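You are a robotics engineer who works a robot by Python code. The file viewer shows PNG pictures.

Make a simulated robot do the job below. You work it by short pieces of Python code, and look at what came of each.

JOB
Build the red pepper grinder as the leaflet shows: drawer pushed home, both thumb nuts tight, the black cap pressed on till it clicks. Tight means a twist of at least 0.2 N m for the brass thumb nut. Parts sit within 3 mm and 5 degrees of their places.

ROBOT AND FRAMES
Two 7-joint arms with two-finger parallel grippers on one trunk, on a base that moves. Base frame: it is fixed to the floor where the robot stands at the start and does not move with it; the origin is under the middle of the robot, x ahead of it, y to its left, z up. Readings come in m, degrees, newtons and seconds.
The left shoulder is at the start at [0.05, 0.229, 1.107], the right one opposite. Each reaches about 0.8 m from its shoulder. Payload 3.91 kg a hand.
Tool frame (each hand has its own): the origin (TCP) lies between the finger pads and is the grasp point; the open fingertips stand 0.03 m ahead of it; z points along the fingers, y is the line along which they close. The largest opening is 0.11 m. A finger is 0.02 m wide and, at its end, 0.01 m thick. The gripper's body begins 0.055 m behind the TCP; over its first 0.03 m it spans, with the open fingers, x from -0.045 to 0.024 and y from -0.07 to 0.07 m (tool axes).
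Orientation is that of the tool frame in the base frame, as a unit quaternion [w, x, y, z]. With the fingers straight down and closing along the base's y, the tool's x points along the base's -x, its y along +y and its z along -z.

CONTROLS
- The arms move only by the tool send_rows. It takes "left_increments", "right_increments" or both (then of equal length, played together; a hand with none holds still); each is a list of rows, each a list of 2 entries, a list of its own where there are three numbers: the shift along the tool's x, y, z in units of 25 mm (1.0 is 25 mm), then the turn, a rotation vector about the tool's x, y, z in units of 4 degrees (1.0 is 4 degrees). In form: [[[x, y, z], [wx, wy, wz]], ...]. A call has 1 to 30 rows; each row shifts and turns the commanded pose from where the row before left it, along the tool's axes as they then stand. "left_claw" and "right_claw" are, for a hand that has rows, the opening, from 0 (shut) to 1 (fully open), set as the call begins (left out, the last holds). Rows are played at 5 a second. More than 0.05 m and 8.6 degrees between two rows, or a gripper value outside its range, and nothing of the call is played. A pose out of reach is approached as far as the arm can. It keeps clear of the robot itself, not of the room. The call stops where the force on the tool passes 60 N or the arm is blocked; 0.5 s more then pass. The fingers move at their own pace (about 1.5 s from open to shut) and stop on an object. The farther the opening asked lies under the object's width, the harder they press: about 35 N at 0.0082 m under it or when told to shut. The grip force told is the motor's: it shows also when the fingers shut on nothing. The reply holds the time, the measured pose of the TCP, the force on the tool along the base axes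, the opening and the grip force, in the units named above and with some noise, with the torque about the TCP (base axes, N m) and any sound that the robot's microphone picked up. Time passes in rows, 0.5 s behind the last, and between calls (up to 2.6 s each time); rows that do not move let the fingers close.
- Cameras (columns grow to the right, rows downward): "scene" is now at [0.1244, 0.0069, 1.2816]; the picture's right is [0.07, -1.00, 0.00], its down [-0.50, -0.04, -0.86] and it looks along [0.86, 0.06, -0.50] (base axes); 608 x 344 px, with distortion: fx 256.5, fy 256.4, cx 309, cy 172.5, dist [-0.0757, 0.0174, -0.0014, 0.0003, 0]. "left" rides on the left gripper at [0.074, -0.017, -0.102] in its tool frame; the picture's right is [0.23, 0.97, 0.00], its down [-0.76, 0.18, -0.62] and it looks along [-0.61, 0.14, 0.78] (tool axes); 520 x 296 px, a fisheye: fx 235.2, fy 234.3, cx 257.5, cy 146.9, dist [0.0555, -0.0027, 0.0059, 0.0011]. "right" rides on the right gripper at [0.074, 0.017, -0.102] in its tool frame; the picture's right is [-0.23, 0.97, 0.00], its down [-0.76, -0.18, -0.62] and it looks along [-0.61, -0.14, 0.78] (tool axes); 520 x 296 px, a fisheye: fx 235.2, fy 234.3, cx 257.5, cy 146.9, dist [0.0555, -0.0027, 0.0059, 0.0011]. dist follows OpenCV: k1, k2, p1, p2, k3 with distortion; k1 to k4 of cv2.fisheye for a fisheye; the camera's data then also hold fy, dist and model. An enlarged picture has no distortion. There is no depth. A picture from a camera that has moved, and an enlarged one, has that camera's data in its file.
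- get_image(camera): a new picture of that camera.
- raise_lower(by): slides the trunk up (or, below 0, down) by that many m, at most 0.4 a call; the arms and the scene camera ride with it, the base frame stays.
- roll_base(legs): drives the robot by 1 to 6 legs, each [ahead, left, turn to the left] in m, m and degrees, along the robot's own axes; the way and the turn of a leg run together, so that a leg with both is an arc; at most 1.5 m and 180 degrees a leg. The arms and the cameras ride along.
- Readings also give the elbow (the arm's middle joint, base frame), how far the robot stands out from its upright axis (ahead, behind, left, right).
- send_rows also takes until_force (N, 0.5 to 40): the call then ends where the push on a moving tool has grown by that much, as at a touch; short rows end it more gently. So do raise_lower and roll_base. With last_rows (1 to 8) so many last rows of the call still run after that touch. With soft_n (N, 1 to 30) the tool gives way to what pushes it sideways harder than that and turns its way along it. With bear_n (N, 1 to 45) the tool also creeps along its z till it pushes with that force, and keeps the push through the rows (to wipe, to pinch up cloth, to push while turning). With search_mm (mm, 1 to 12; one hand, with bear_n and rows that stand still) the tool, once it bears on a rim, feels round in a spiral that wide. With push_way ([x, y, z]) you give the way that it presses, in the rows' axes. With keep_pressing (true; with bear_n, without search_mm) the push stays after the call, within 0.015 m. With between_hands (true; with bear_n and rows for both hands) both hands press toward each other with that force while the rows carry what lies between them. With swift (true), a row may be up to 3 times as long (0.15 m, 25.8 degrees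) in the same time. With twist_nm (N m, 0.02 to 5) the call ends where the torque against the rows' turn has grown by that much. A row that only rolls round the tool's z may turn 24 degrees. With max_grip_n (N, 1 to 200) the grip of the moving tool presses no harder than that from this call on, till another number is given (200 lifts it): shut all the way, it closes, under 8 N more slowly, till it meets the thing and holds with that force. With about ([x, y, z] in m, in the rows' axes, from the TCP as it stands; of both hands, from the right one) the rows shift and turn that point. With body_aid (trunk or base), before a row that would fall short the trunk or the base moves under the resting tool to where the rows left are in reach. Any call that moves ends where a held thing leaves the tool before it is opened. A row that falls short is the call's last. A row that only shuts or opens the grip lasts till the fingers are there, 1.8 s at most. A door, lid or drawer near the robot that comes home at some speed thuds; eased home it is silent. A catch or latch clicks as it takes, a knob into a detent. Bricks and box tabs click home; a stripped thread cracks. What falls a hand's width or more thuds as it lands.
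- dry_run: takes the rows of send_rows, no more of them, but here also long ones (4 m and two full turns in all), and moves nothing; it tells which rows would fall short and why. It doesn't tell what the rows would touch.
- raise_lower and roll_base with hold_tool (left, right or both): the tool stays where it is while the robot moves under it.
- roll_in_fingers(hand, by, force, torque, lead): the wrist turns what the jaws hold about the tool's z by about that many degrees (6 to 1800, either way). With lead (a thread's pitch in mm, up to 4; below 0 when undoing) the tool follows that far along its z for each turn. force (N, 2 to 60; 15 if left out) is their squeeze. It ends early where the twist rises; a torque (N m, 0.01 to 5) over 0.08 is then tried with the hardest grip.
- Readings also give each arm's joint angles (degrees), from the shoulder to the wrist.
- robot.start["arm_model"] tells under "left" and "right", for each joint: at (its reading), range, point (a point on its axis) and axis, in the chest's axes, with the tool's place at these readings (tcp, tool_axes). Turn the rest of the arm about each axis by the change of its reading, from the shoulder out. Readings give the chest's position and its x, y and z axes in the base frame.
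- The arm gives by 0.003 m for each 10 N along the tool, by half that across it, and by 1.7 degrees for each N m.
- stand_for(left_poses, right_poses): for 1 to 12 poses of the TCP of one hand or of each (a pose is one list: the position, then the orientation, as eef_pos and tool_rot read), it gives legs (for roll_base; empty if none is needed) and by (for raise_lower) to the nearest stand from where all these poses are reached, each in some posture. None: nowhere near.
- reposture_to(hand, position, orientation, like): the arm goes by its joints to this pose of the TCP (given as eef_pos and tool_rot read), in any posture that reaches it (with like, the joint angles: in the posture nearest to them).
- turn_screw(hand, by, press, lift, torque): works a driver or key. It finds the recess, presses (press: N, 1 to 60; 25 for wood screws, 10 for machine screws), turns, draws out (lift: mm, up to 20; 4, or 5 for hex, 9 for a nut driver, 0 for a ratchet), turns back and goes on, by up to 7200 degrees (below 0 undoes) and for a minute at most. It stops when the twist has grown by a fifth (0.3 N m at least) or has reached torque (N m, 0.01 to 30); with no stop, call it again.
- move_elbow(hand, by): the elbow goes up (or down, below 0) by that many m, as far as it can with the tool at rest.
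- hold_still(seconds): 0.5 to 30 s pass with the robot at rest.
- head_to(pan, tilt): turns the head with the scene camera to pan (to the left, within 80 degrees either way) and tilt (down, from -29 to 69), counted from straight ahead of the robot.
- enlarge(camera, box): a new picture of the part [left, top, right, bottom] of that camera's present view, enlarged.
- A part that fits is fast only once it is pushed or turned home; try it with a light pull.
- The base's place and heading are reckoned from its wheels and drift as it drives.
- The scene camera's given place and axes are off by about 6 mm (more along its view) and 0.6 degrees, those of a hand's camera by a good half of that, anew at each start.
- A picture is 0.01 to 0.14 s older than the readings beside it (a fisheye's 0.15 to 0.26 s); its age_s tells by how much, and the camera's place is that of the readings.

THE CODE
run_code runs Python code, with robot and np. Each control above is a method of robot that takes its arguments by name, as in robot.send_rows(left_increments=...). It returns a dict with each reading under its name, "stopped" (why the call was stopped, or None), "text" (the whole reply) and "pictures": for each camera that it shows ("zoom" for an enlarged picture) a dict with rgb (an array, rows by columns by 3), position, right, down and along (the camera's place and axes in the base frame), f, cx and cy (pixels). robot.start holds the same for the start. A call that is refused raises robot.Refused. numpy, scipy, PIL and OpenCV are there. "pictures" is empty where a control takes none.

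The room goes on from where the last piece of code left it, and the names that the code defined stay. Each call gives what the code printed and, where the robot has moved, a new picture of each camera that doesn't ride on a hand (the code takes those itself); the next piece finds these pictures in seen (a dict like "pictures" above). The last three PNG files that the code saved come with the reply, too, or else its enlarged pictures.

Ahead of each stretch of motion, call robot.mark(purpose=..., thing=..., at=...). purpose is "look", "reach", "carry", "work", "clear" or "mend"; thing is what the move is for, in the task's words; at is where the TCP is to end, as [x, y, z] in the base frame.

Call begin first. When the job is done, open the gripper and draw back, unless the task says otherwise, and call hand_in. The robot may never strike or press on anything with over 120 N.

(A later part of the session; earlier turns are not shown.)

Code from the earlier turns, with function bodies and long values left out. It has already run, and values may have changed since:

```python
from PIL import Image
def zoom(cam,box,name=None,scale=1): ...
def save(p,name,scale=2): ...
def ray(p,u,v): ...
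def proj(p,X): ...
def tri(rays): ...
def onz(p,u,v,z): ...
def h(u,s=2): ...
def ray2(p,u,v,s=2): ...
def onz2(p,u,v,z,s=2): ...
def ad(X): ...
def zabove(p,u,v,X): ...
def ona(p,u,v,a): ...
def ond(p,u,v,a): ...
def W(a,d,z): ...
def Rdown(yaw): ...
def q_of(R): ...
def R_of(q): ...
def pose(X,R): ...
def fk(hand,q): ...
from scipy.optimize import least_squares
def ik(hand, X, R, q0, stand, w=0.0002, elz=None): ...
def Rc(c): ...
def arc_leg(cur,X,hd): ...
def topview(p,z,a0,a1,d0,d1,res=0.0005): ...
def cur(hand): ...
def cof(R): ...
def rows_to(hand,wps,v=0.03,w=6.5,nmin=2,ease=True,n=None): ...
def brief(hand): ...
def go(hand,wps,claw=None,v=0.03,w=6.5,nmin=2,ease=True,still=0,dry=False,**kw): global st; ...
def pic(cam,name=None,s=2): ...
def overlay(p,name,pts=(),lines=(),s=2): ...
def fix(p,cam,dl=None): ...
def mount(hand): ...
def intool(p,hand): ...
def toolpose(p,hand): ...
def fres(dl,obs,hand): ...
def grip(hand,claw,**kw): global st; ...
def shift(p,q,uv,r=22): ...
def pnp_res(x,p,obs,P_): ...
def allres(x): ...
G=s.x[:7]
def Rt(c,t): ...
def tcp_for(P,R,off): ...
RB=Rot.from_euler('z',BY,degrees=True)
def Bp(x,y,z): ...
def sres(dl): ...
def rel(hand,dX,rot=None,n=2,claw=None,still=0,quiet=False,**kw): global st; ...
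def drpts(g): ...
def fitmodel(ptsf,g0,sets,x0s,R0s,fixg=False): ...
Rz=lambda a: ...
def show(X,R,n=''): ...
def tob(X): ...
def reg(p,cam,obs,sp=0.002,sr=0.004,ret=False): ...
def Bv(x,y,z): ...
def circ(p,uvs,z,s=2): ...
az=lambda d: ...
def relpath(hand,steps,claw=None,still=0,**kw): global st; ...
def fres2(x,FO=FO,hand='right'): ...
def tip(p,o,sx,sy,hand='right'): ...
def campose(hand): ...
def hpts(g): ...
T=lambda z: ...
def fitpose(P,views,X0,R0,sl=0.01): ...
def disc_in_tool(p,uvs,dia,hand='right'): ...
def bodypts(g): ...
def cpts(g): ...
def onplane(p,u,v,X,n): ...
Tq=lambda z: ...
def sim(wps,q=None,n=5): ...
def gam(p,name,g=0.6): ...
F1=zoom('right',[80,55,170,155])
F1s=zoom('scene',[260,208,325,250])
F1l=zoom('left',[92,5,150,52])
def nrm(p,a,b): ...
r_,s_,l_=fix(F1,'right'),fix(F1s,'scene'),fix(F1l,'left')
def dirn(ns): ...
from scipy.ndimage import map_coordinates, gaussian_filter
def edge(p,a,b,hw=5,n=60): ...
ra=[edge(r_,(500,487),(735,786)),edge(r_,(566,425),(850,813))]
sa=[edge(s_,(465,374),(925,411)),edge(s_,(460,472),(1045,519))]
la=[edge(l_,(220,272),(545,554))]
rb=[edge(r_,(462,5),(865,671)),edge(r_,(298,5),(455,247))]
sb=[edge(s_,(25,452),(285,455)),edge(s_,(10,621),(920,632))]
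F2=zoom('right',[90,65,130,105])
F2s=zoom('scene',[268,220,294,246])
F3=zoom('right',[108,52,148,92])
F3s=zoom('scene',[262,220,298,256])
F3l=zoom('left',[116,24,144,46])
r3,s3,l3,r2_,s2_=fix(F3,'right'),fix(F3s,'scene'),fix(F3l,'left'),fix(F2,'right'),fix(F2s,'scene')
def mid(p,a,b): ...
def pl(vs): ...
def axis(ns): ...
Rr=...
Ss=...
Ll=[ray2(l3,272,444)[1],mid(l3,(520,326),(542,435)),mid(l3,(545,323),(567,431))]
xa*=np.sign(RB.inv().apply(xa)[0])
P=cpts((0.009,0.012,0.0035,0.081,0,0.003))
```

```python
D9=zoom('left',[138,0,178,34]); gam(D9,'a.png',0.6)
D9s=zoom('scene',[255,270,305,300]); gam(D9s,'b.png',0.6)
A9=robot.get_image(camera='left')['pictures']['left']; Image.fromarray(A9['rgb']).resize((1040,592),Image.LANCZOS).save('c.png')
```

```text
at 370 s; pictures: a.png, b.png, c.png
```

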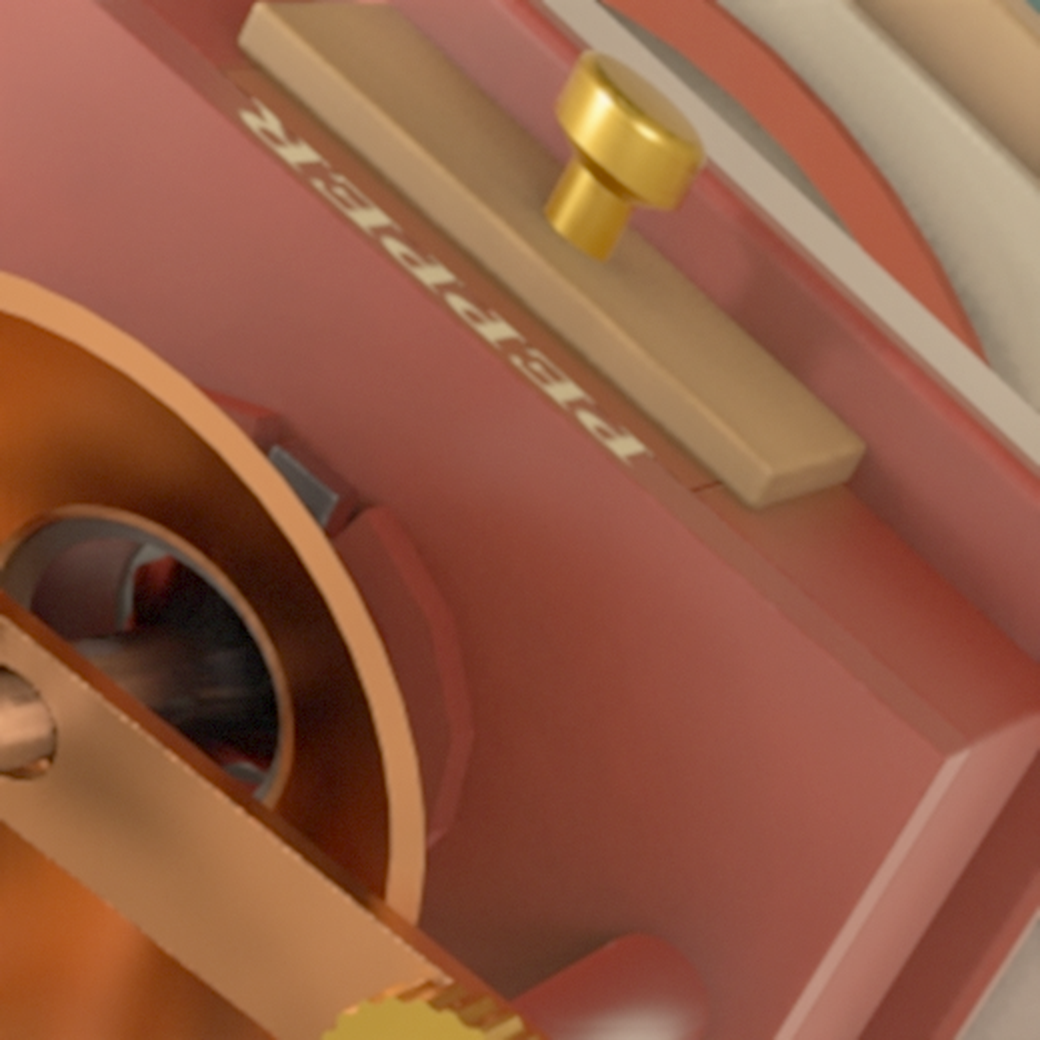

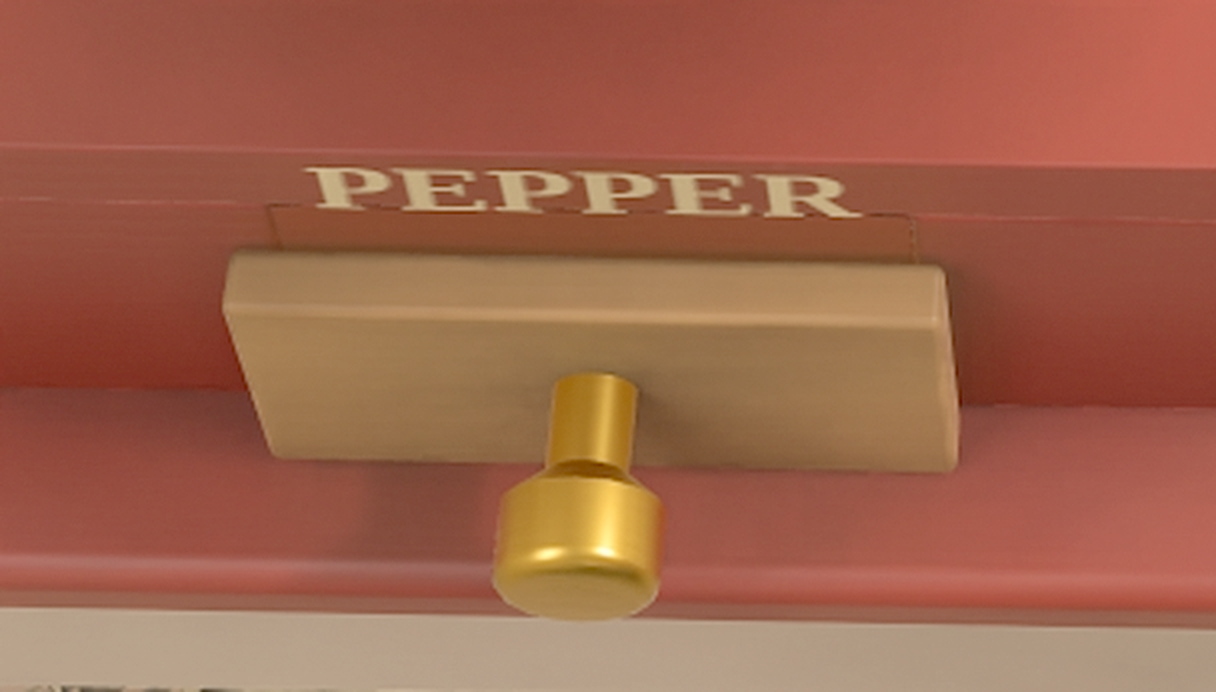

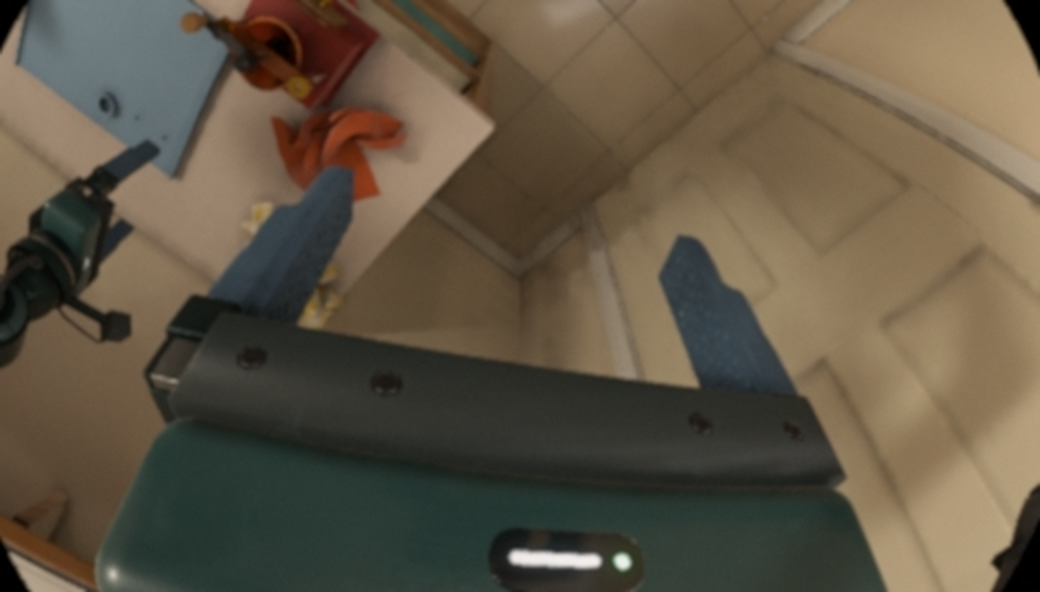

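Request:
hand_in()

```text
Handed in.
```

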